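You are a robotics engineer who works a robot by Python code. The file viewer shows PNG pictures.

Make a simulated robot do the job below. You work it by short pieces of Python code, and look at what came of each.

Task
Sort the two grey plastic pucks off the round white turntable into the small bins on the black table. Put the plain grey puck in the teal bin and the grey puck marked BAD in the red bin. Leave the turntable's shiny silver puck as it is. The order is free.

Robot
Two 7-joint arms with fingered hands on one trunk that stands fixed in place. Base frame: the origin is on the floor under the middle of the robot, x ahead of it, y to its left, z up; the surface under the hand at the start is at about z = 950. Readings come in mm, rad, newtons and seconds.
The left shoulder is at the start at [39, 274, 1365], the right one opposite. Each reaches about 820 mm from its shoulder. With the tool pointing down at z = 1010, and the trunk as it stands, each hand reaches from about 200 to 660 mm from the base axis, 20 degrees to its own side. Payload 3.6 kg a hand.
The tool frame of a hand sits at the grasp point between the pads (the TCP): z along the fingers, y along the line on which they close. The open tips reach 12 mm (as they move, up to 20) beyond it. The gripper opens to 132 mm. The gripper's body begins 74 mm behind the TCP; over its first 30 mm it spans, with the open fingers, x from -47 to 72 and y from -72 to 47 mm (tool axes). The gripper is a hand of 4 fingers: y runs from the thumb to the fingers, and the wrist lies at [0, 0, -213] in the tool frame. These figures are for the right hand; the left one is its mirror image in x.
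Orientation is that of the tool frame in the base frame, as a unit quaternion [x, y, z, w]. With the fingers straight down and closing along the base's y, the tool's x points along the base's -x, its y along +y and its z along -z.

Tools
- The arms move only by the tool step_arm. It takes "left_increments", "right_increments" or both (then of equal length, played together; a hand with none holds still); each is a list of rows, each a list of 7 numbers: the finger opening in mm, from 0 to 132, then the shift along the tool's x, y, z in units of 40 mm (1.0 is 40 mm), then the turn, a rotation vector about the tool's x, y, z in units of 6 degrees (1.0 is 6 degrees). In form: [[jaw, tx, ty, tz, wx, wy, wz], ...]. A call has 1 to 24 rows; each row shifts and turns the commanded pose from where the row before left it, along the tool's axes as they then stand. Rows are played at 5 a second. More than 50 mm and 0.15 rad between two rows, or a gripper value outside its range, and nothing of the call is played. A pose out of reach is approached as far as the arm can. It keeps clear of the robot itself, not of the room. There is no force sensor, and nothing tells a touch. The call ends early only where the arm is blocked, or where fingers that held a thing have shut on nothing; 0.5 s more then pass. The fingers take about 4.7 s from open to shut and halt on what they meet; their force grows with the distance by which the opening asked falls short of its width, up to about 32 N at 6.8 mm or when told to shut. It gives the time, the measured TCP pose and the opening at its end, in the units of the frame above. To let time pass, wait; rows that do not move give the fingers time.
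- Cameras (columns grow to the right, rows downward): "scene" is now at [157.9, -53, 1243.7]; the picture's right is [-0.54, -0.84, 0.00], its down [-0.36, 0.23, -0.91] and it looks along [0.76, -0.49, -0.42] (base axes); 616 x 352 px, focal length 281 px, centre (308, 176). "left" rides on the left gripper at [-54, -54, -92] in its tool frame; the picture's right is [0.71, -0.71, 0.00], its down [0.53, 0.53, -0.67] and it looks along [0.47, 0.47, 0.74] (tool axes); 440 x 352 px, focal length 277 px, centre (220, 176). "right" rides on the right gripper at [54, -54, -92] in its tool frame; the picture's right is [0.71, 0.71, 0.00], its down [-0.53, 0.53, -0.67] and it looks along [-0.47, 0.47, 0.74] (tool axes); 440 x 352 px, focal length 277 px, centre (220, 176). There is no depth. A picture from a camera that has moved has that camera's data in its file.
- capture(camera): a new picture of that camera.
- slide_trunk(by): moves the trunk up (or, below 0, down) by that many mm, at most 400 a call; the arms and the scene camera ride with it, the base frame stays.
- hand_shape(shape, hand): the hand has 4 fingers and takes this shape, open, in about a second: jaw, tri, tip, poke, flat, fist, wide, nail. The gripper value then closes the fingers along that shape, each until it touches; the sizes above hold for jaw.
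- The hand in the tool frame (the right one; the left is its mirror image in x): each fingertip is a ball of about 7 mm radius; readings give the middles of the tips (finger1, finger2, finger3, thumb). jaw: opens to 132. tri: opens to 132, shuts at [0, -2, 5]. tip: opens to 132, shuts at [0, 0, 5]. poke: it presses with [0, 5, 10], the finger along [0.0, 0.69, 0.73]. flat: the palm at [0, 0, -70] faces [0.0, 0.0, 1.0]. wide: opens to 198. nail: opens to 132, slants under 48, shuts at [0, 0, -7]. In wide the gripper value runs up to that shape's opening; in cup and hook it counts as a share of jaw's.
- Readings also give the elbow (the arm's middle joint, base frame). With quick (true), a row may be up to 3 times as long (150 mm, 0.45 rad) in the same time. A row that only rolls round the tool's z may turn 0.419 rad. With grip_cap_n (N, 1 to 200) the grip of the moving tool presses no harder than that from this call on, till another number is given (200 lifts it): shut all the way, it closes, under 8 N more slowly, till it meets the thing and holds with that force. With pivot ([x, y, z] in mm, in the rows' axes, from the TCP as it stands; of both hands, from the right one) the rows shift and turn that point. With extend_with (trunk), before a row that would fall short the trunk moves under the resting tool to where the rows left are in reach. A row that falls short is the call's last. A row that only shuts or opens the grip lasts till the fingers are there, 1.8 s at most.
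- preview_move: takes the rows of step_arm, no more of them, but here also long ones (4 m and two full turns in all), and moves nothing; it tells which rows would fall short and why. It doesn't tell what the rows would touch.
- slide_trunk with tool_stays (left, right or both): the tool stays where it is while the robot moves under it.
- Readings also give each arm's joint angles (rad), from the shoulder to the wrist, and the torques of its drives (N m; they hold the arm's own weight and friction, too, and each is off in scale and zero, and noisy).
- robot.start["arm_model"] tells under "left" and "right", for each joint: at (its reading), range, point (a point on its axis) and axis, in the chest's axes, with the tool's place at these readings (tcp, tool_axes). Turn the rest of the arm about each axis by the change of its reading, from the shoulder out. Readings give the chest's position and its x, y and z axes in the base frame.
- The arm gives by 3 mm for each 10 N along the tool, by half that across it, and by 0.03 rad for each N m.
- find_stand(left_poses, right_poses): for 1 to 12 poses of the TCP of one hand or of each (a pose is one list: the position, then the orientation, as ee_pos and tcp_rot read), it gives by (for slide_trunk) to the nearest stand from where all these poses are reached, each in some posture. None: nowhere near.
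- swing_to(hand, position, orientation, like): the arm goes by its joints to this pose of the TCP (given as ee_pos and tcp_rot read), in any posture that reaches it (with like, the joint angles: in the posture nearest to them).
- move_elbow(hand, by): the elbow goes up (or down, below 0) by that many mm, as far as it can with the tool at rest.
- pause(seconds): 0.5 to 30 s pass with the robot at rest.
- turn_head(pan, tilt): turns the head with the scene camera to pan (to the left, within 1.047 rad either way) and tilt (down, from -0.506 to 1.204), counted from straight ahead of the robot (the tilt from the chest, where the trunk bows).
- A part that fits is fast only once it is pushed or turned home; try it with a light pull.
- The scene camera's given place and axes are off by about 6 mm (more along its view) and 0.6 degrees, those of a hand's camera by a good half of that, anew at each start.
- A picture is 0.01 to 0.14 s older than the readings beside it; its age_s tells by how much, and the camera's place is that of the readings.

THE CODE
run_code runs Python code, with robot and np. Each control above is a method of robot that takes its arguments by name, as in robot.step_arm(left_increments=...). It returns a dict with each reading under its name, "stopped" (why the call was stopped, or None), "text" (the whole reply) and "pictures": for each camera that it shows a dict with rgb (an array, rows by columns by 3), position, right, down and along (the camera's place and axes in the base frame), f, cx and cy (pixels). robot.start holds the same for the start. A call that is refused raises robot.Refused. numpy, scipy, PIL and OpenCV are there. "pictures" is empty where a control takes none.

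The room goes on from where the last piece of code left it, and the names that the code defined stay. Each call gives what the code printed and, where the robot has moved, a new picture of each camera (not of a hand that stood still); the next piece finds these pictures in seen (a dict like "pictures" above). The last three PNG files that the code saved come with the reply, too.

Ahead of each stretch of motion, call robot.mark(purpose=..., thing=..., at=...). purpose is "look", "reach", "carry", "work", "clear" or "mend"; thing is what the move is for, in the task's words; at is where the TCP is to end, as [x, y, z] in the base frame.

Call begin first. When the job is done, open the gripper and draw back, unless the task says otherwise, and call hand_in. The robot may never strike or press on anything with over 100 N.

Request:
begin()

```text
The code runs in /workdir/runs/start0.
clock: 0.0
left_ee_pos: [348.7, -62.9, 1286.3]
left_tcp_rot: [0.0, 1.0, 0.0, 0.0]
left_gripper_width: 132.0
left_shape: jaw
left_fingertips: [[-73.4, 0.9, 4.6], [-0.2, 72.3, 5.4], [73.1, -0.2, 5.7], [-0.7, -73.0, 4.9]]
left_joint angles: [1.972, 0.354, -1.279, 1.511, -1.173, 1.583, 0.01]
left_joint torques: [13.0, 6.04, 4.55, -0.75, -0.16, -0.09, -0.13]
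left_elbow: [323.1, 225.0, 1485.0]
right_ee_pos: [459.4, -282.9, 1257.8]
right_tcp_rot: [0.0, 1.0, 0.0, -0.001]
right_gripper_width: 132.2
right_shape: jaw
right_fingertips: [[71.2, -0.3, 5.6], [0.1, 71.9, 5.8], [-72.0, 0.1, 5.2], [0.0, -72.9, 4.8]]
right_joint angles: [1.424, 1.131, -1.0, 1.719, -1.405, 1.808, 2.492]
right_joint torques: [11.49, 3.51, 5.45, -1.07, 0.11, 0.05, 0.07]
right_elbow: [269.1, -484.8, 1399.3]
trunk travel left (down, up): [-614.0, 62.0]
chest position: [0.7, -1.1, 1337.0]
chest axes: [[1.0, 0.0, -0.0019], [0.0, 1.0, 0.0], [0.0019, 0.0, 1.0]]
head pan, tilt: [-0.574, 0.438]
at 0 s; pictures: scene, right, left
```

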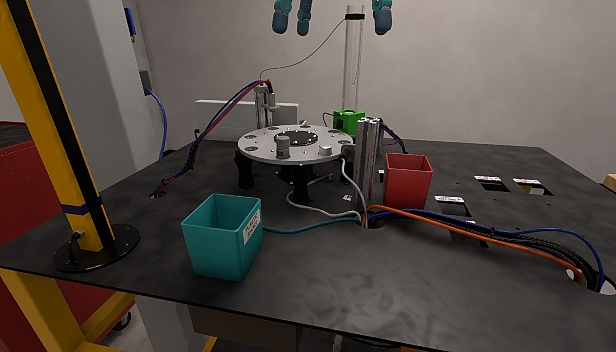

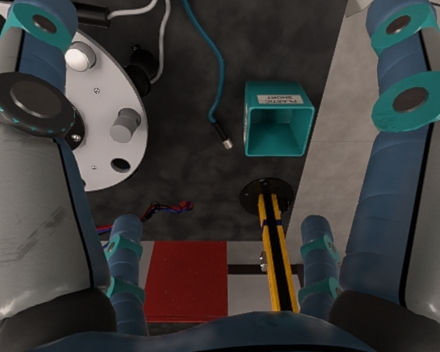

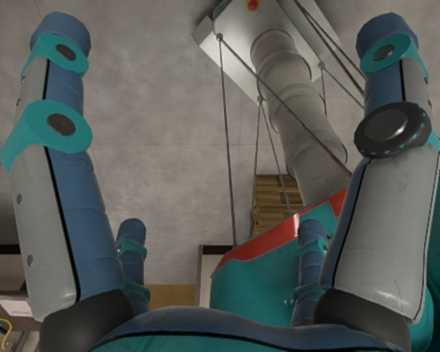

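```python
from PIL import Image
import cv2
s=robot.start
print(s.keys())
for k,v in s['pictures'].items():
    print(k,{a:(b if a!='rgb' else b.shape) for a,b in v.items()})
print(s['arm_model'])
def save(p,name,box=None,sc=3):
    im=Image.fromarray(np.asarray(p['rgb']).astype(np.uint8))
    if box: im=im.crop(box)
    im=im.resize((int(im.width*sc),int(im.height*sc)),Image.LANCZOS); im.save(name)
P0=s['pictures']
save(P0['scene'],'a.png',None,2.5)
save(P0['scene'],'b.png',(210,60,450,240),6)
save(P0['right'],'c.png',None,3)
```

```text
dict_keys(['stopped', 'text', 'clock', 'left_ee_pos', 'left_tcp_rot', 'left_gripper_width', 'left_shape', 'left_fingertips', 'left_joint angles', 'left_joint torques', 'left_elbow', 'right_ee_pos', 'right_tcp_rot', 'right_gripper_width', 'right_shape', 'right_fingertips', 'right_joint angles', 'right_joint torques', 'right_elbow', 'trunk travel left (down, up)', 'chest position', 'chest axes', 'head pan, tilt', 'pictures', 'arm_model'])
scene {'position': array([ 157.9,  -53. , 1243.7]), 'right': array([-5.437e-01, -8.393e-01,  5.000e-04]), 'down': array([-0.3569,  0.2307, -0.9052]), 'along': array([ 0.7596, -0.4923, -0.425 ]), 'f': 280.9, 'cx': 308.0, 'cy': 176.0, 'age_s': 0.029, 'rgb': (352, 616, 3)}
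right {'position': array([ 406.4, -337.1, 1351.4]), 'right': array([-0.7075,  0.7067,  0.0009]), 'down': array([0.5258, 0.5256, 0.6688]), 'along': array([ 0.4722,  0.4735, -0.7434]), 'f': 277.2, 'cx': 220.0, 'cy': 176.0, 'age_s': 0.025, 'rgb': (352, 440, 3)}
left {'position': array([ 403.1, -116.5, 1377.2]), 'right': array([-0.7069, -0.7074,  0.0036]), 'down': array([-0.5248,  0.528 ,  0.6677]), 'along': array([-0.4742,  0.4701, -0.7444]), 'f': 277.2, 'cx': 220.0, 'cy': 176.0, 'age_s': 0.031, 'rgb': (352, 440, 3)}
{'left': {'at': [1.97187, 0.35378, -1.27915, 1.51076, -1.17269, 1.58232, 0.01012], 'range': [[-1.15192, 2.96706], [-0.40143, 2.56563], [-2.56563, 2.56563], [0.03491, 2.51327], [-2.86234, 2.86234], [-2.00713, 2.00713], [-3.00197, 3.00197]], 'point': [[18.8, 214.6, 1.5], [37.3, 274.4, 28.2], [123.3, 268.4, 64.6], [322.1, 225.4, 149.3], [348.1, 133.1, 161.8], [346.2, -62.7, 164.3], [346.3, -62.8, 109.3]], 'axis': [[0.0003, -0.9554, -0.2955], [-0.3912, -0.272, 0.8792], [-0.919, 0.0639, -0.3891], [0.3889, -0.0155, -0.9211], [0.0096, 0.9999, -0.0128], [1.0, -0.0096, 0.0016], [-0.0016, 0.0013, 1.0]], 'slides': [False, False, False, False, False, False, False], 'tcp': [346.5, -63.0, -48.5], 'tool_axes': [[-1.0, -0.0005, -0.0016], [-0.0005, 1.0, -0.0013], [0.0016, -0.0013, -1.0]]}, 'right': {'at': [1.42506, 1.13132, -1.00042, 1.71932, -1.40464, 1.80746, 2.49268], 'range': [[-1.15192, 2.96706], [-0.40143, 2.56563], [-2.56563, 2.56563], [0.03491, 2.51327], [-2.86234, 2.86234], [-2.00713, 2.00713], [-3.00197, 3.00197]], 'point': [[18.8, -214.5, 1.5], [38.7, -277.5, 18.0], [101.0, -346.2, 29.7], [266.9, -487.1, 64.6], [343.2, -434.0, 91.0], [458.2, -282.3, 137.2], [458.3, -282.3, 82.2]], 'axis': [[-0.0003, -0.9553, 0.2956], [-0.1444, -0.2924, -0.9453], [0.6666, -0.7348, 0.1255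], [-0.2733, -0.0843, 0.9582], [0.5872, 0.7744, 0.2356], [-0.7966, 0.6045, -0.0015], [0.0018, 0.0, -1.0]], 'slides': [False, False, False, False, False, False, False], 'tcp': [458.6, -282.3, -75.7], 'tool_axes': [[-1.0, 0.0002, -0.0018], [0.0002, 1.0, 0.0], [0.0018, 0.0, -1.0]]}}
at 0 s; pictures: a.png, b.png, c.png
```

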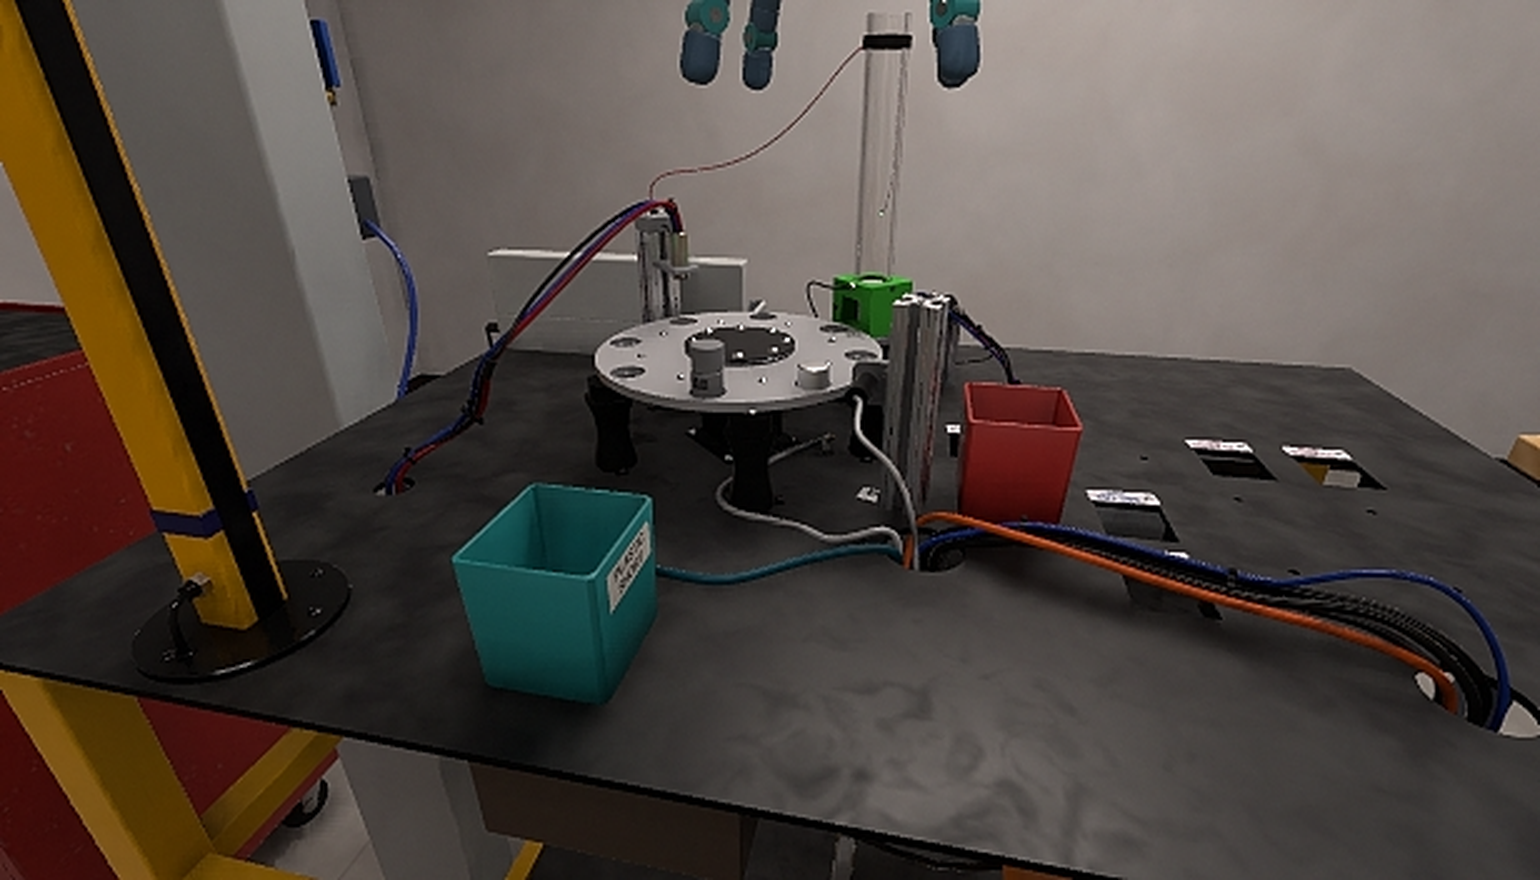

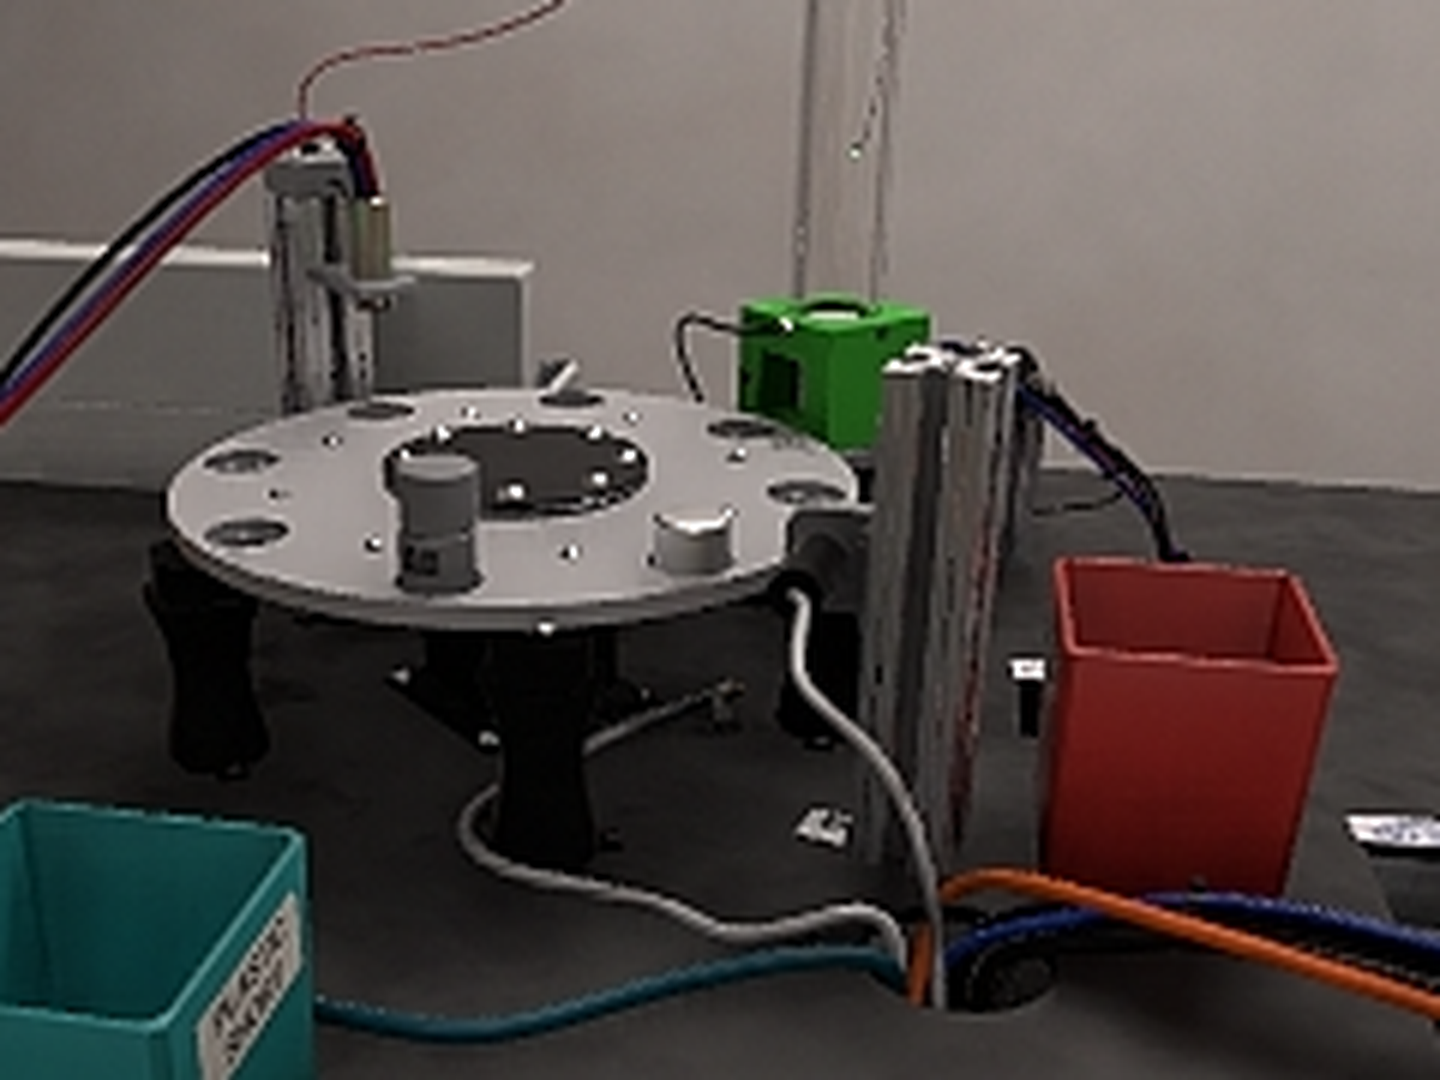

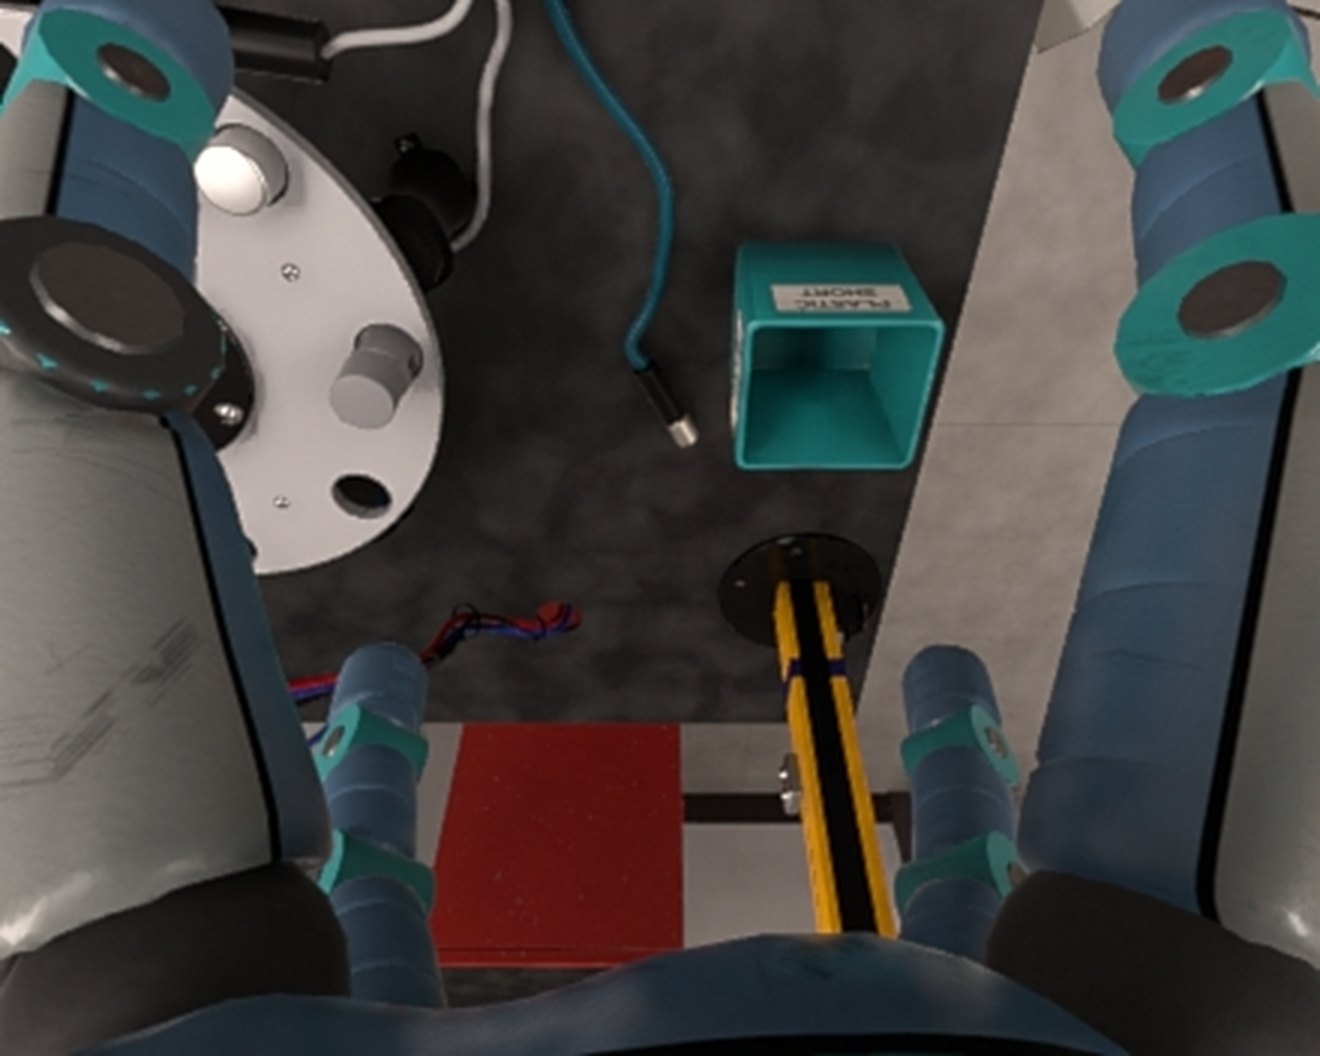

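```python
def avg(cam,n=6):
    L=[robot.capture(camera=cam)['pictures'][cam] for _ in range(n)]
    p=dict(L[-1]); p['rgb']=np.mean([np.asarray(l['rgb'],float) for l in L],0); return p
S0=avg('scene'); R0=avg('right')
def zoom(p,name,box,sc=10,gam=1.0,grid=10):
    from PIL import ImageDraw
    a=(np.clip(np.asarray(p['rgb'],float)/255,0,1)**gam*255).astype(np.uint8)
    im=Image.fromarray(a).crop(box); im=im.resize((im.width*sc,im.height*sc),Image.BICUBIC)
    d=ImageDraw.Draw(im)
    for x in range((box[0]+grid-1)//grid*grid,box[2],grid):
        d.line([((x-box[0])*sc,0),((x-box[0])*sc,8)],fill='yellow'); d.text(((x-box[0])*sc+2,8),str(x),fill='yellow')
    for y in range((box[1]+grid-1)//grid*grid,box[3],grid):
        d.line([(0,(y-box[1])*sc),(8,(y-box[1])*sc)],fill='yellow'); d.text((10,(y-box[1])*sc-4),str(y),fill='yellow')
    im.save(name)
zoom(S0,'a.png',(260,120,345,175),16)
zoom(R0,'b.png',(90,90,160,185),12)
print({k:v for k,v in R0.items() if k!='rgb'})
```

```text
{'position': array([ 406.4, -337.1, 1351.4]), 'right': array([-0.7075,  0.7067,  0.0009]), 'down': array([0.5258, 0.5256, 0.6688]), 'along': array([ 0.4722,  0.4735, -0.7434]), 'f': 277.2, 'cx': 220.0, 'cy': 176.0, 'age_s': 0.025}
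at 0 s; pictures: a.png, b.png
```

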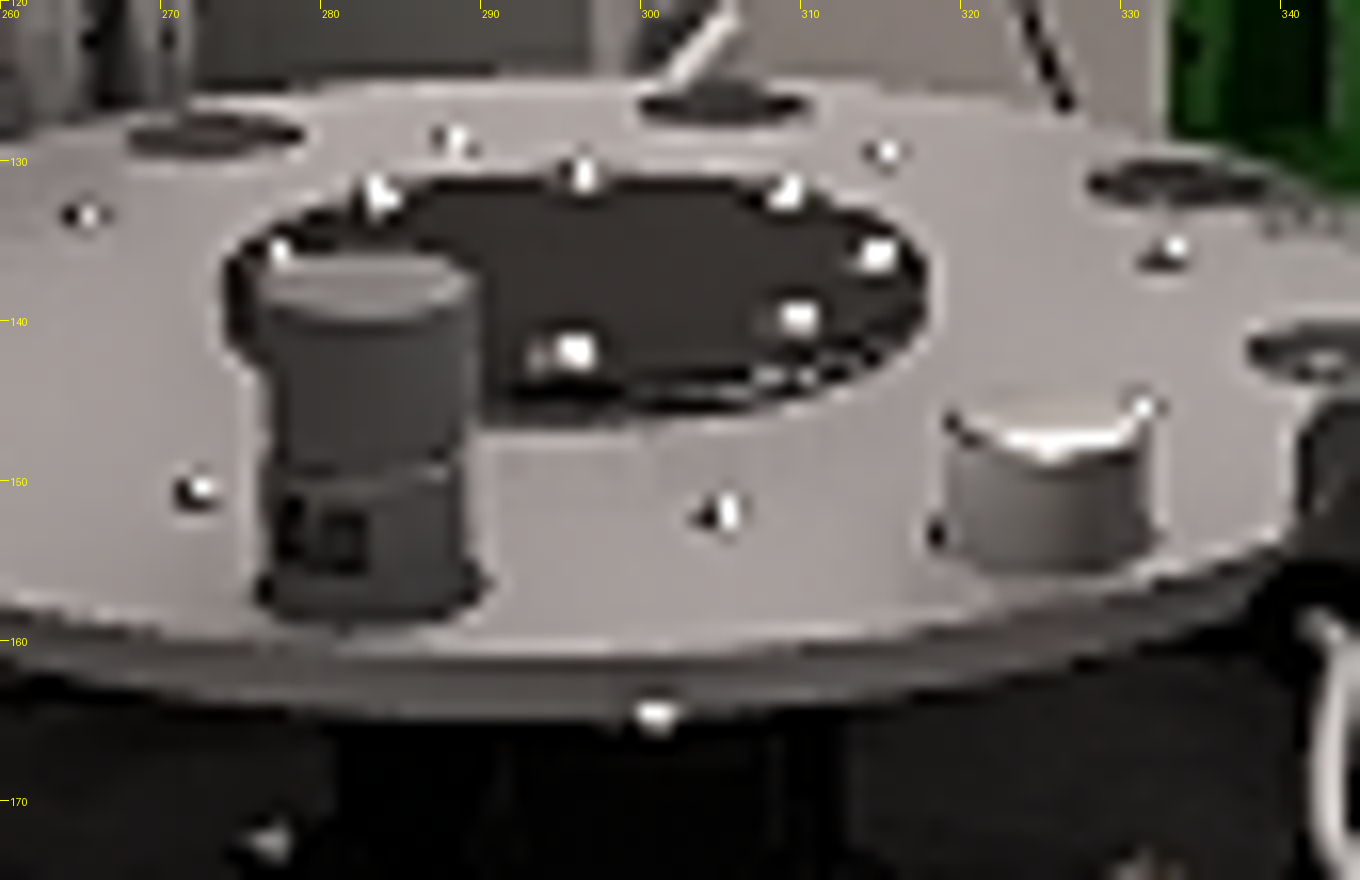

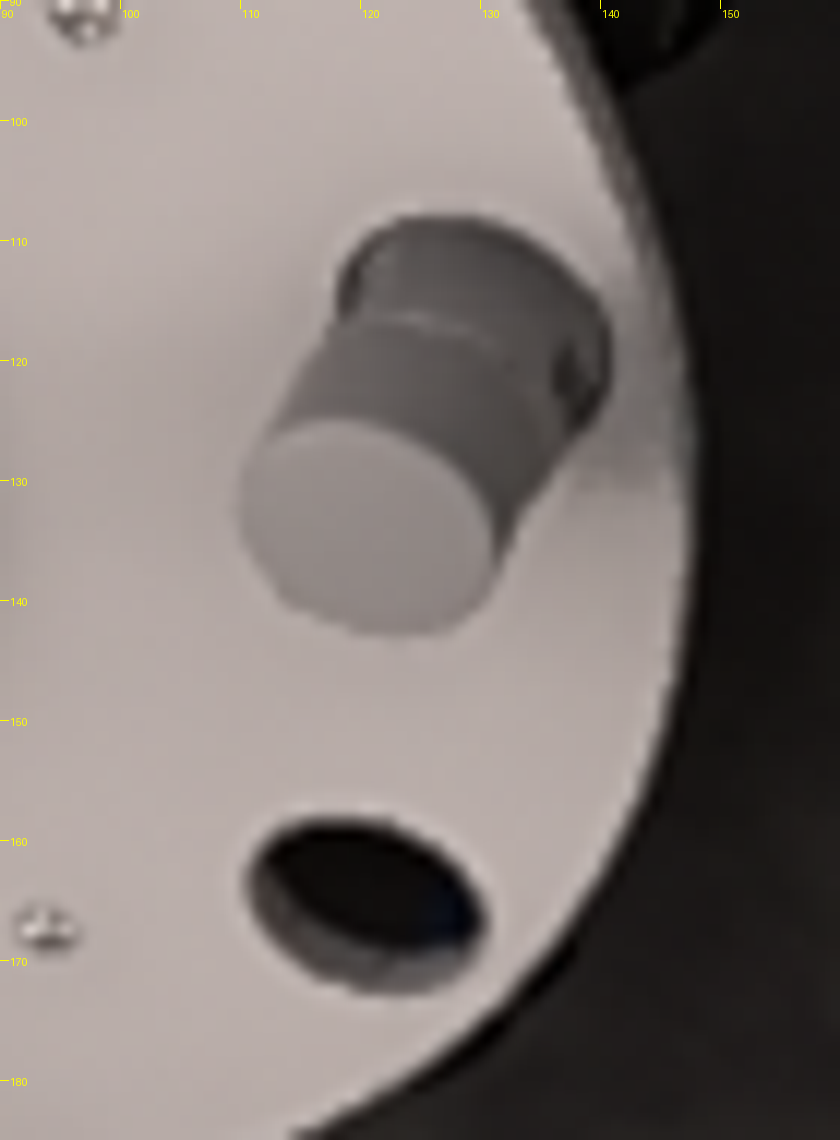

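```python
def ray(p,u,v):
    d=p['along']+p['right']*(u-p['cx'])/p['f']+p['down']*(v-p['cy'])/p['f']; return np.array(p['position'],float),d/np.linalg.norm(d)
def tri(*obs):
    A=np.zeros((3,3));b=np.zeros(3);R=[]
    for p,u,v in obs:
        o,d=ray(p,u,v);M=np.eye(3)-np.outer(d,d);A+=M;b+=M@o;R.append((o,M))
    x=np.linalg.solve(A,b); return x.round(1),[round(float(np.linalg.norm(M@(x-o))),1) for o,M in R]
def atz(p,u,v,z):
    o,d=ray(p,u,v); return (o+d*(z-o[2])/d[2]).round(1)
def proj(p,x):
    d=np.array(x,float)-p['position']; z=d@p['along']; return np.array([p['cx']+p['f']*(d@p['right'])/z,p['cy']+p['f']*(d@p['down'])/z]).T
print('top',tri((S0,282.8,137.8),(R0,120.4,134)))
print('base',tri((S0,283.2,156.3),(R0,129.5,117.5)))
print('hole',tri((S0,251,148.8),(R0,120.5,165.5)))
print('screw',tri((S0,272,151),(R0,93.8,167.3)))
print('screw',tri((S0,305,152.3),(R0,96.8,90.7)))
print('silver top',tri((S0,325.5,146),(R0,75.5,59.5)))
for a,b in [((455,558),(910,467)),((533,485),(740,467)),((653,496),(748,322)),((596,579),(942,322))]:
    print('teal',tri((S0,a[0]/2.5,a[1]/2.5),(R0,b[0]/3,b[1]/3)))
zoom(S0,'a.png',(340,100,450,230),9,0.7)
zoom(S0,'b.png',(170,180,280,290),9,0.7)
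zoom(R0,'c.png',(230,70,330,170),9,0.7)
```

```text
top (array([ 612.9, -291.9, 1082.7]), [0.9, 0.9])
base (array([ 611.8, -290.8, 1045.9]), [1.0, 1.0])
hole (array([ 689.5, -256.4, 1044.5]), [1.2, 1.2])
screw (array([ 701.3, -294.3, 1041.1]), [17.7, 17.7])
screw (array([ 607.4, -337.6, 1046.4]), [0.4, 0.4])
silver top (array([ 582.3, -369.7, 1061.1]), [0.3, 0.3])
teal (array([ 494. ,  -80.6, 1037.8]), [0.2, 0.2])
teal (array([ 552.1, -136.6, 1036.3]), [0.5, 0.5])
teal (array([ 499.1, -192.1, 1036.9]), [0.4, 0.4])
teal (array([ 441.6, -135. , 1035.8]), [0.3, 0.3])
at 0 s; pictures: a.png, b.png, c.png
```

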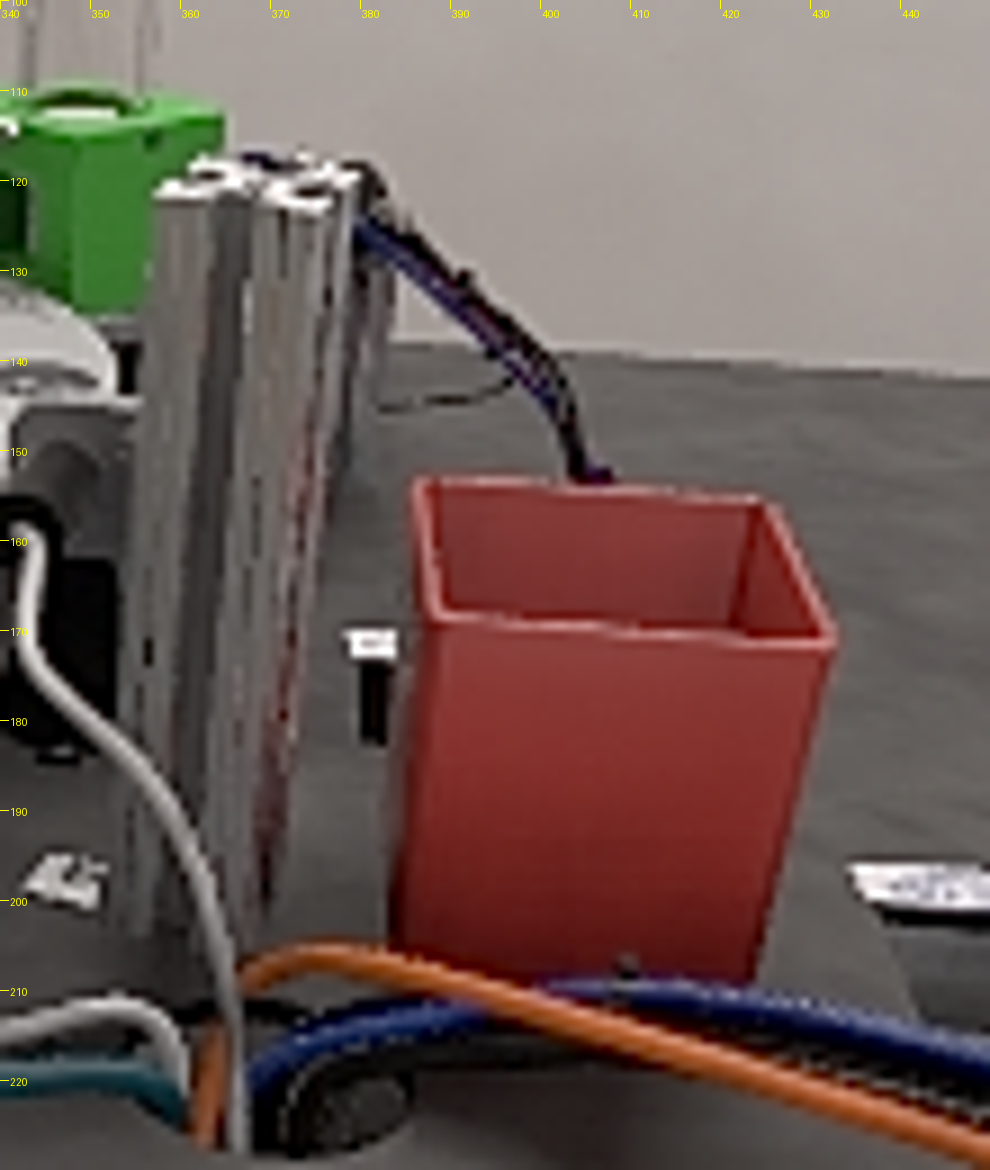

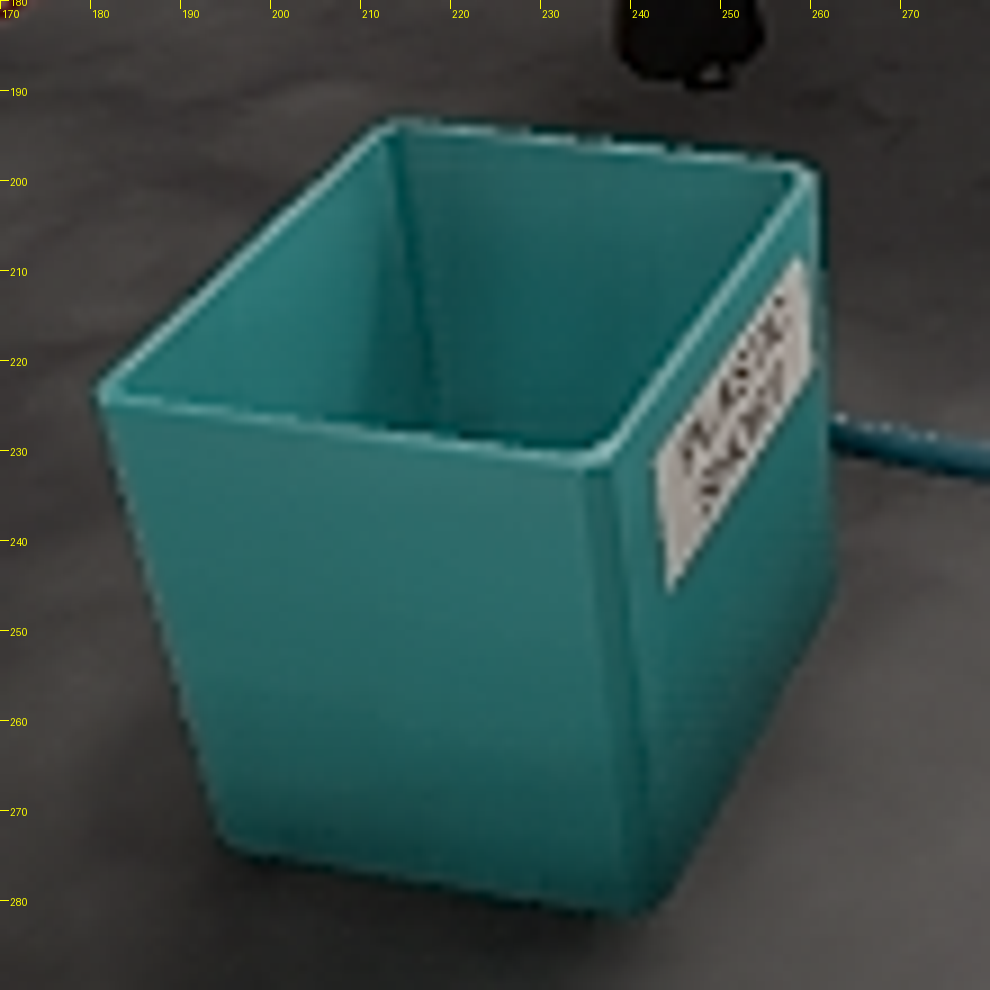

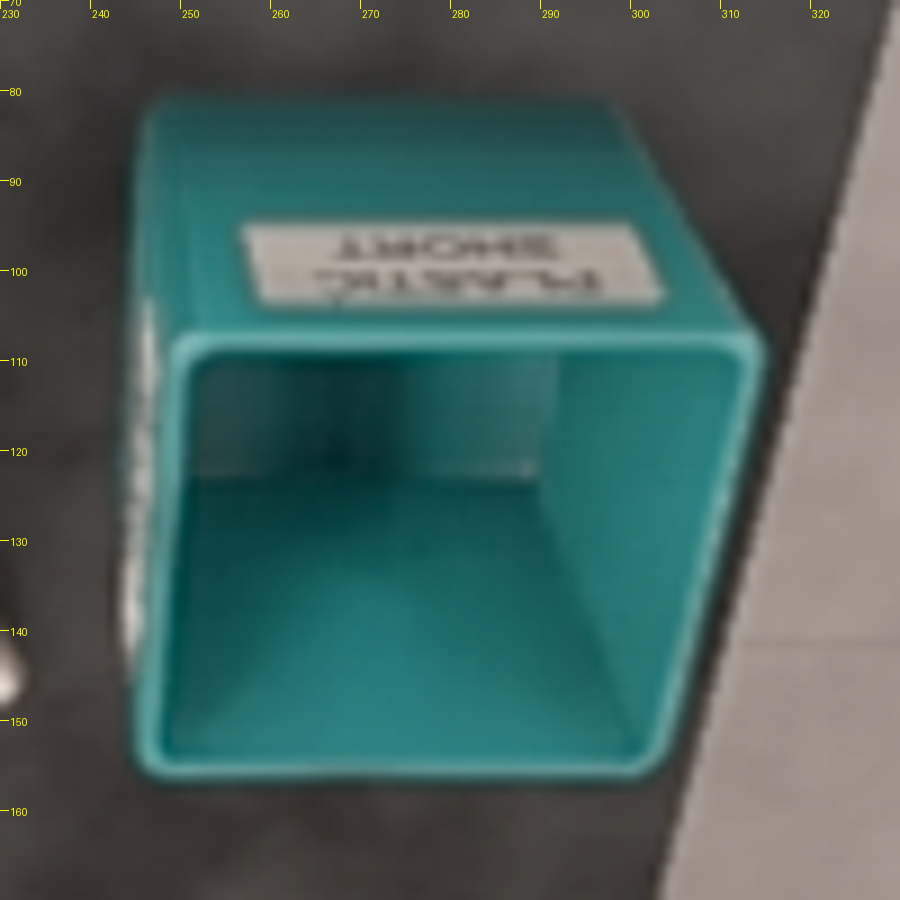

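```python
for z in (1030,1037,1045,1050):
    c=np.array([atz(S0,u,v,z) for u,v in [(386.3,153.2),(425,155.2),(432.6,171),(388,168.5)]])
    print(z,c.mean(0),c.tolist(),[np.linalg.norm(c[i]-c[i-1]).round(1) for i in range(4)])
print('teal bottom',tri((S0,241,281.5),(R0,298,81)))
print('post base',atz(S0,354,204,950),atz(S0,370,207,950))
for z in (1100,1110,1120): print('post top',[atz(S0,u,v,z).tolist() for u,v in [(357,121.5),(376,123),(380,119),(362,117.5)]])
top=np.array([atz(R0,u,v,1082.7) for u,v in [(109.8,132),(112.5,126.5),(118,124.9),(126,127.7),(131,135.5),(128.5,141.3),(123,143),(114,140)]])
def circ(pts):
    A=np.c_[2*pts[:,:2],np.ones(len(pts))];b=(pts[:,:2]**2).sum(1);x=np.linalg.lstsq(A,b,rcond=None)[0];return x[:2].round(1),round(2*np.sqrt(x[2]+x[0]**2+x[1]**2),1)
print(circ(top))
for z in (1045,1050,1055,1060,1063,1066): print(z,proj(S0,[612.5-11,-291.5+5.5,z]),proj(R0,[612.5-12,-291.5-2.6,z]))
print('pole',atz(S0,97,247,950),atz(R0,267,198,950))
print('green',[atz(S0,349,112,z) for z in (1080,1100)])
print(robot.find_stand(right_poses=[[613,-292,1080,0,1,0,0],[497,-136,1040,0,1,0,0],[470,-510,1040,0,1,0,0]]))
```

```text
1030 [ 488.8  -506.45 1030.  ] [[545.3, -506.1, 1030.0], [492.1, -566.1, 1030.0], [432.3, -507.3, 1030.0], [485.5, -446.3, 1030.0]] [np.float64(84.6), np.float64(80.2), np.float64(83.9), np.float64(80.9)]
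1037 [ 477.975 -491.575 1037.   ] [[532.6, -491.2, 1037.0], [481.2, -549.3, 1037.0], [423.3, -492.4, 1037.0], [474.8, -433.4, 1037.0]] [np.float64(81.7), np.float64(77.6), np.float64(81.2), np.float64(78.3)]
1045 [ 465.6   -474.625 1045.   ] [[518.1, -474.3, 1045.0], [468.7, -530.1, 1045.0], [413.1, -475.4, 1045.0], [462.5, -418.7, 1045.0]] [np.float64(78.6), np.float64(74.5), np.float64(78.0), np.float64(75.2)]
1050 [ 457.85 -464.   1050.  ] [[509.0, -463.7, 1050.0], [460.9, -518.1, 1050.0], [406.6, -464.7, 1050.0], [454.9, -409.5, 1050.0]] [np.float64(76.6), np.float64(72.6), np.float64(76.2), np.float64(73.3)]
teal bottom (array([ 445.7, -132.7,  950.5]), [1.6, 1.6])
post base [ 519.9 -398.9  950. ] [ 493.8 -417.9  950. ]
post top [[581.0, -447.0, 1100.0], [551.1, -470.9, 1100.0], [570.6, -502.4, 1100.0], [601.3, -479.6, 1100.0]]
post top [[551.6, -419.6, 1110.0], [523.8, -441.9, 1110.0], [541.9, -471.1, 1110.0], [570.5, -449.9, 1110.0]]
post top [[522.1, -392.1, 1120.0], [496.4, -412.8, 1120.0], [513.1, -439.8, 1120.0], [539.6, -420.2, 1120.0]]
(array([ 612.3, -292.4]), np.float64(24.2))
1045 [284.04058191 159.12295508] [132.5361022  110.52307296]
1050 [283.94655056 156.67492317] [131.57246123 112.55707874]
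1055 [283.85176783 154.20732953] [130.58726609 114.63657999]
1060 [283.75622467 151.71993876] [129.57978544 116.76312042]
1063 [283.69852995 150.21790233] [128.96428328 118.06229198]
1066 [283.64055616 148.70860055] [128.34031245 119.37933882]
pole [641.8  35.2 950. ] [635.5  32.2 950. ]
green [array([ 728. , -552.6, 1080. ]), array([ 658.3, -491.5, 1100. ])]
{'stopped': None, 'text': 'by: None', 'by': None, 'pictures': {}}
at 0 s; pictures: scene
```

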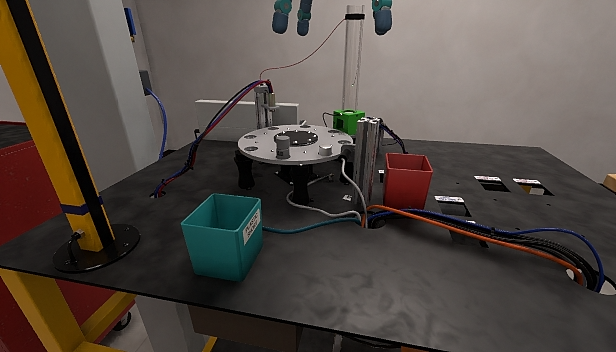

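```python
from scipy.spatial.transform import Rotation as Rot
def Rdown(yaw): return Rot.from_euler('z',yaw,degrees=True)*Rot.from_quat([0,1,0,0])
for nm,p in [('top',[613,-292,1078]),('above',[613,-292,1130]),('bad',[613,-292,1060]),('teal',[497,-136,1040]),('red',[478,-492,1040])]:
    print(nm,[(y,robot.find_stand(right_poses=[list(p)+Rdown(y).as_quat().tolist()])['by']) for y in (-90,-45,0,45,90)])
def longrow(p0,R0_,p1,R1,jaw):
    d=R0_.inv().apply(np.array(p1,float)-p0)/40; w=(R0_.inv()*R1).as_rotvec(degrees=True)/6
    return [float(jaw)]+d.tolist()+w.tolist()
p0=np.array(s['right_ee_pos']);Rs=Rot.from_quat(s['right_tcp_rot'])
for p in ([613,-292,1060],[497,-136,1040],[478,-492,1040]):
    print(robot.preview_move(right_increments=[longrow(p0,Rs,p,Rdown(0),60)])['text'])
```

```text
top [(-90, -100.0), (-45, -100.0), (0, -100.0), (45, -100.0), (90, -100.0)]
above [(-90, None), (-45, None), (0, None), (45, None), (90, None)]
bad [(-90, -100.0), (-45, -100.0), (0, -100.0), (45, -100.0), (90, -100.0)]
teal [(-90, -100.0), (-45, -100.0), (0, -100.0), (45, -100.0), (90, -100.0)]
red [(-90, -100.0), (-45, -100.0), (0, -100.0), (45, -100.0), (90, -100.0)]
every row is in reach
right fingertips at the last pose, as now bent (base frame): [[542.0, -292.0, 1057.0], [614.0, -220.0, 1057.0], [686.0, -292.0, 1058.0], [614.0, -365.0, 1057.0]]
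every row is in reach
right fingertips at the last pose, as now bent (base frame): [[426.0, -135.0, 1037.0], [498.0, -63.0, 1037.0], [570.0, -136.0, 1037.0], [498.0, -208.0, 1037.0]]
every row is in reach
right fingertips at the last pose, as now bent (base frame): [[407.0, -491.0, 1037.0], [479.0, -419.0, 1037.0], [551.0, -492.0, 1037.0], [479.0, -564.0, 1037.0]]
at 0 s; pictures: scene
```

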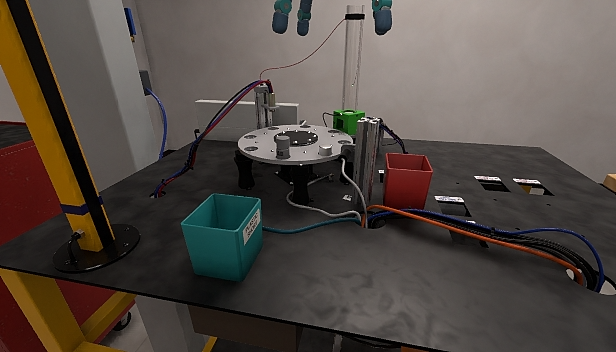

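```python
from scipy.ndimage import gaussian_filter1d
RD=Rdown(0)
def path(pts,n,blend=15):
    pts=np.array(pts,float); seg=np.linalg.norm(np.diff(pts,axis=0),axis=1); cs=np.r_[0,np.cumsum(seg)]
    ss=np.linspace(0,cs[-1],max(int(cs[-1]),20)); P=np.c_[[np.interp(ss,cs,pts[:,i]) for i in range(3)]].T
    if len(pts)>2:
        m=min(len(P)-1,int(4*blend)); E=np.r_[2*P[0]-P[m:0:-1],P,2*P[-1]-P[-2:-m-2:-1]]
        P=gaussian_filter1d(E,blend,axis=0,mode='nearest')[m:-m]; P[0]=pts[0];P[-1]=pts[-1]
    c=np.r_[0,np.cumsum(np.linalg.norm(np.diff(P,axis=0),axis=1))]
    t=np.linspace(0,1,n+1); u=(0.85*(1-np.cos(np.pi*t))/2+0.15*t)*c[-1]
    return np.c_[[np.interp(u,c,P[:,i]) for i in range(3)]].T
def rows_for(P,jaw):
    n=len(P)-1; jaw=np.broadcast_to(jaw,(n,))
    return [[float(jaw[i])]+(RD.inv().apply(P[i+1]-P[i])/40).tolist()+[0,0,0] for i in range(n)]
def show(r):
    for k in ('stopped','clock','right_ee_pos','right_tcp_rot','right_gripper_width','right_fingertips','right_joint angles','right_joint torques','right_elbow','left_ee_pos','chest position'): print(k,r.get(k))
W=np.array([p0,[612.5,-292,1125],[612.5,-292,1080],[612.5,-292,1115],[497,-136,1100],[497,-136,1000],[497,-136,1100],[612.5,-292,1110],[612.5,-292,1060],[612.5,-292,1160],[478,-492,1165],[478,-492,1005],[478,-492,1180]])
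print(robot.preview_move(right_increments=rows_for(W,50))['text'])
```

```text
every row is in reach
right fingertips at the last pose, as now bent (base frame): [[406.0, -491.0, 1177.0], [478.0, -420.0, 1177.0], [550.0, -492.0, 1177.0], [478.0, -565.0, 1177.0]]
at 0 s; pictures: scene
```

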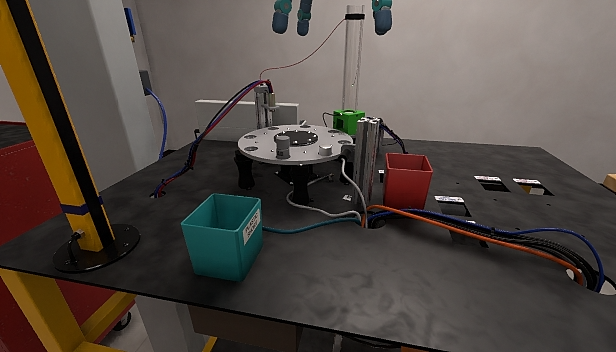

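```python
robot.mark(purpose="reach",thing="plain grey puck",at=[612.5,-292,1081])
cmd=np.array([612.5,-292,1118.])
P=path([p0,[605,-291.5,1160],cmd],14,blend=18)
r=robot.step_arm(right_increments=rows_for(P,np.linspace(126,50,14)))
show(r)
S1=avg('scene',3);R1=avg('right',3)
zoom(S1,'a.png',(220,20,400,180),7,0.8);zoom(R1,'b.png',(0,0,440,352),3,0.8,20)
```

```text
stopped None
clock 4.0
right_ee_pos [612.7, -290.4, 1120.0]
right_tcp_rot [0.0, 1.0, 0.0, -0.001]
right_gripper_width 48.9
right_fingertips [[32.1, -0.2, 5.7], [-0.1, 31.9, 5.8], [-31.7, -0.1, 4.7], [-0.1, -32.2, 5.1]]
right_joint angles [1.389, 0.691, -1.194, 0.84, -1.627, 1.562, 1.984]
right_joint torques [14.65, 4.63, 3.9, -0.43, 0.09, 0.1, 0.06]
right_elbow [336.0, -382.5, 1339.8]
left_ee_pos [348.9, -62.6, 1286.4]
chest position [0.8, -1.0, 1336.7]
at 4 s; pictures: scene, right, a.png, b.png
```

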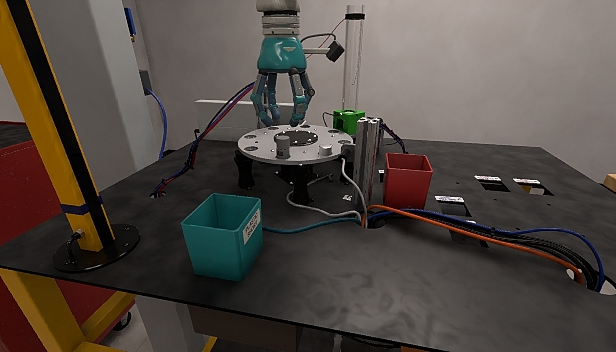

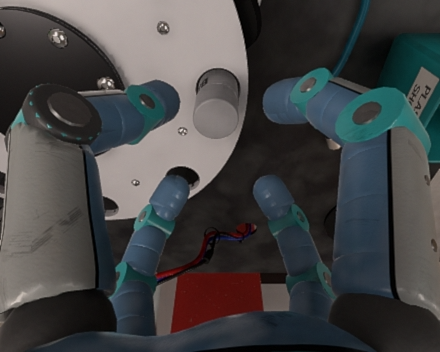

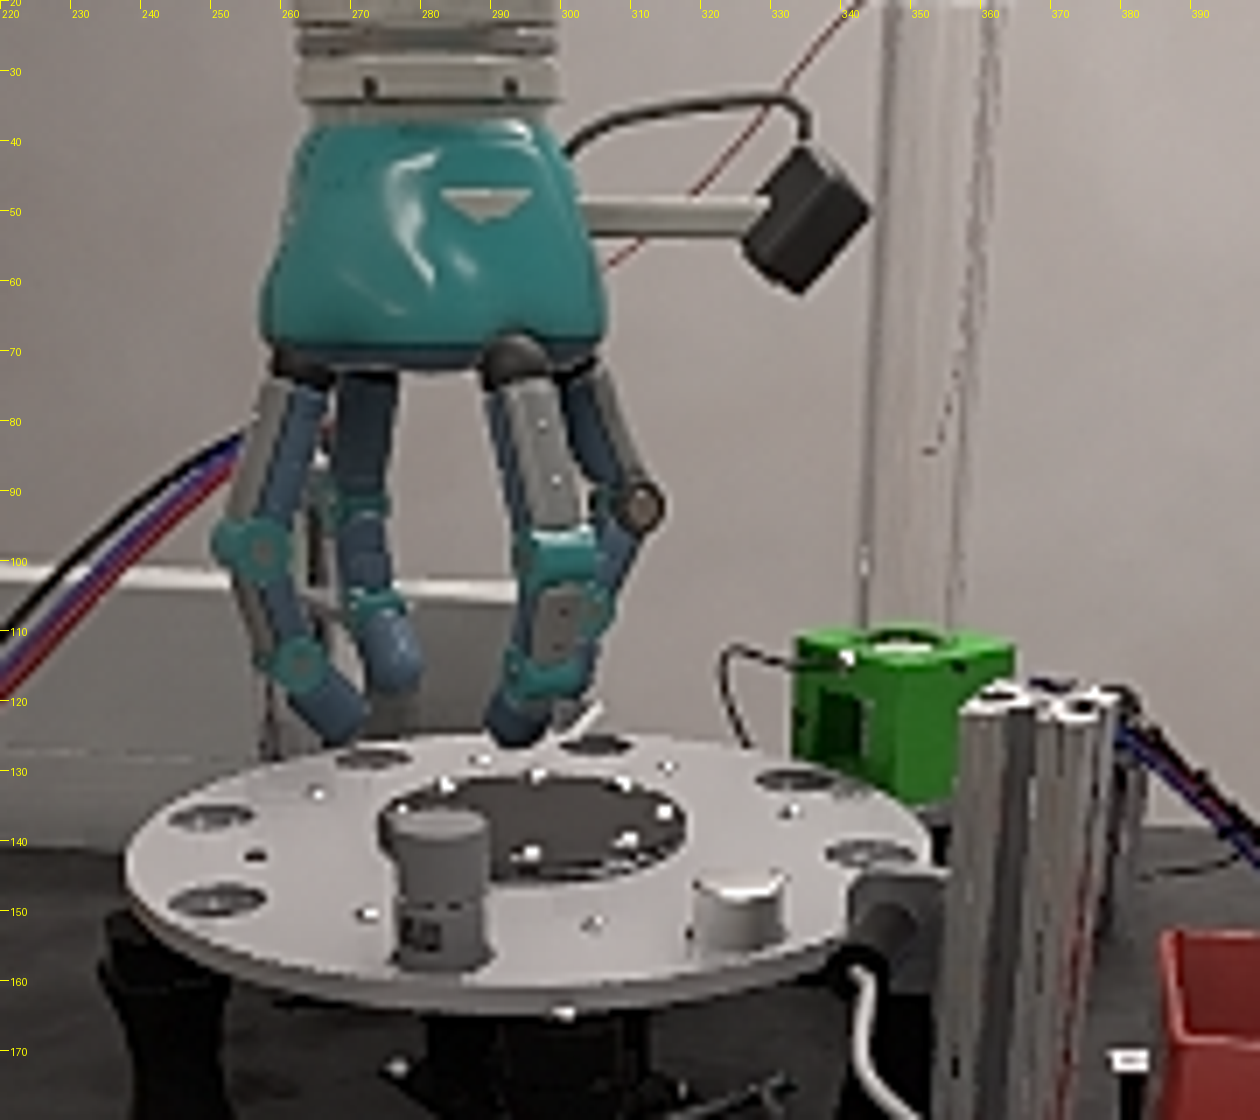

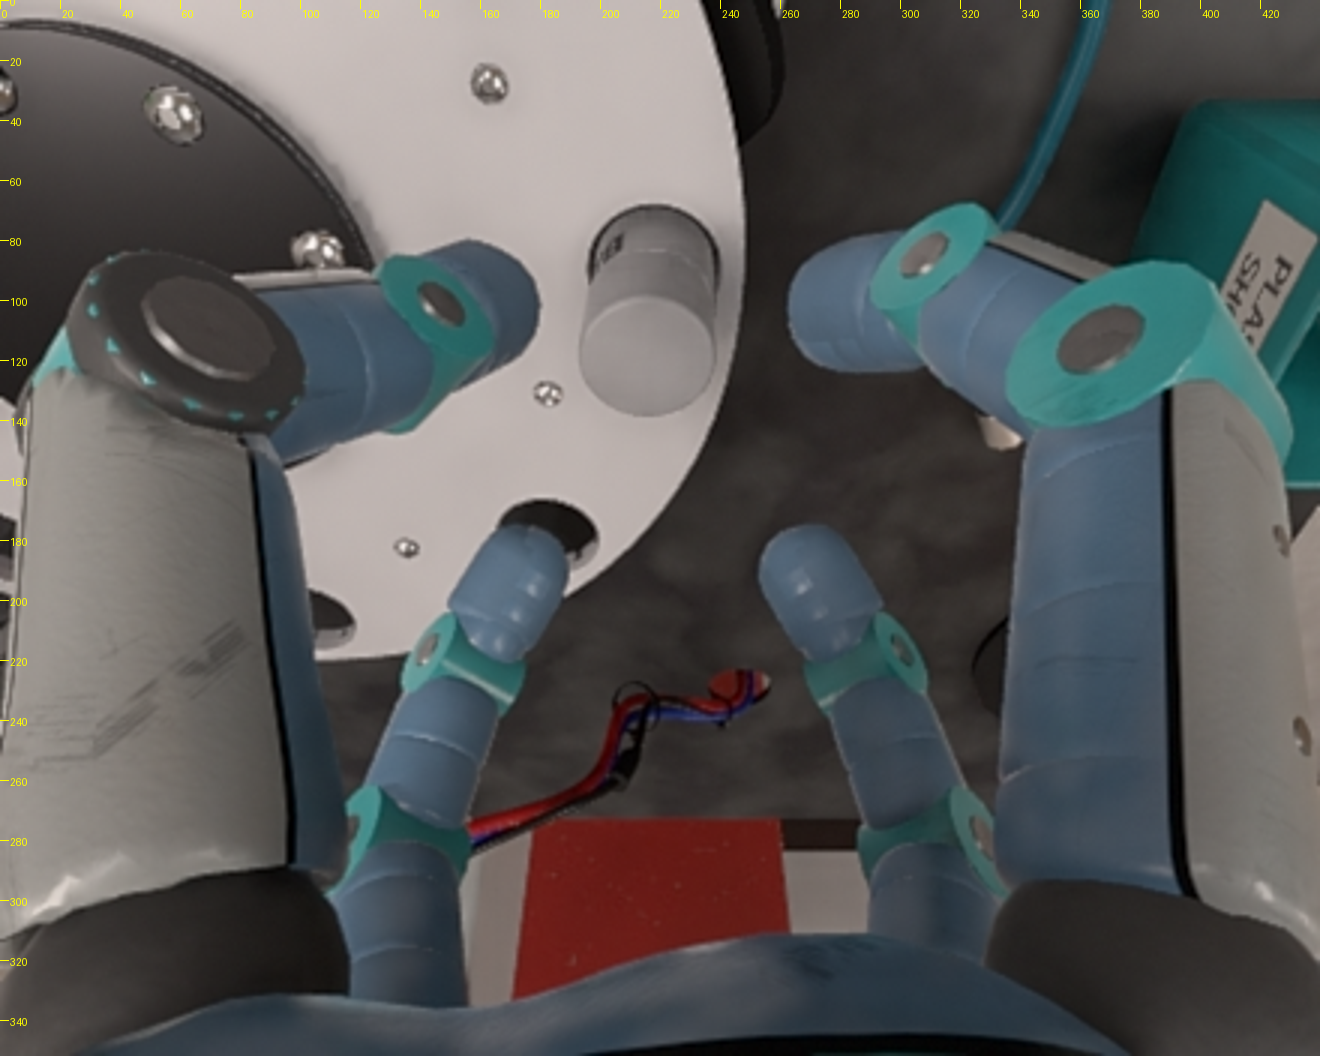

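```python
print({k:v for k,v in R1.items() if k!='rgb'})
print({k:v for k,v in S1.items() if k!='rgb'})
zoom(R1,'a.png',(180,55,255,150),12,1,5)
print('top',tri((R1,215.7,118.3),(R0,120.4,134)),tri((R1,215.7,118.3),(S1,282.7,137.6)))
print('screw',tri((R1,163.2,28),(R0,96.8,90.7)),tri((R1,163.2,28),(S1,304.7,151.8)))
print('screw2',tri((R1,135.5,182.6),(R0,93.8,167.3)),tri((R1,135.5,182.6),(S1,256.5,142.2)))
print('screw3',tri((R1,182.6,131.2),(S1,272.5,150.6)))
ee=np.array(r['right_ee_pos']);Rr=Rot.from_quat(r['right_tcp_rot'])
for t in r['right_fingertips']:
    w=ee+Rr.apply(t);print(w.round(1),proj(R1,w).round(1),proj(S1,w).round(1))
```

```text
{'position': array([ 557.3, -345.1, 1213.5]), 'right': array([-0.7077,  0.7065,  0.0013]), 'down': array([0.5263, 0.526 , 0.6681]), 'along': array([ 0.4713,  0.4735, -0.7441]), 'f': 277.2, 'cx': 220.0, 'cy': 176.0, 'age_s': 0.04}
{'position': array([ 158. ,  -53. , 1243.5]), 'right': array([-5.436e-01, -8.393e-01,  5.000e-04]), 'down': array([-0.357 ,  0.2307, -0.9052]), 'along': array([ 0.7596, -0.4923, -0.425 ]), 'f': 280.9, 'cx': 308.0, 'cy': 176.0, 'age_s': 0.044}
top (array([ 613. , -292.4, 1081.5]), [0.0, 0.0]) (array([ 613.2, -292. , 1082.8]), [1.0, 1.0])
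screw (array([ 609.1, -337.8, 1043.4]), [0.1, 0.1]) (array([ 608.3, -337.5, 1047.1]), [0.5, 0.5])
screw2 (array([ 718.1, -282.9, 1045.5]), [0.4, 0.4]) (array([ 719.6, -281.8, 1045.7]), [1.1, 1.1])
screw3 (array([ 652.3, -287.2, 1046.1]), [0.4, 0.4])
[ 580.6 -290.6 1114.4] [274.9 112.5] [290.7 125.4]
[ 612.8 -258.5 1114.2] [262.8 192.5] [266.1 124.1]
[ 644.4 -290.5 1115.2] [174.1 193.6] [274.2 117.7]
[ 612.8 -322.6 1114.9] [160.9 113.5] [296.9 119. ]
at 4 s; pictures: a.png
```

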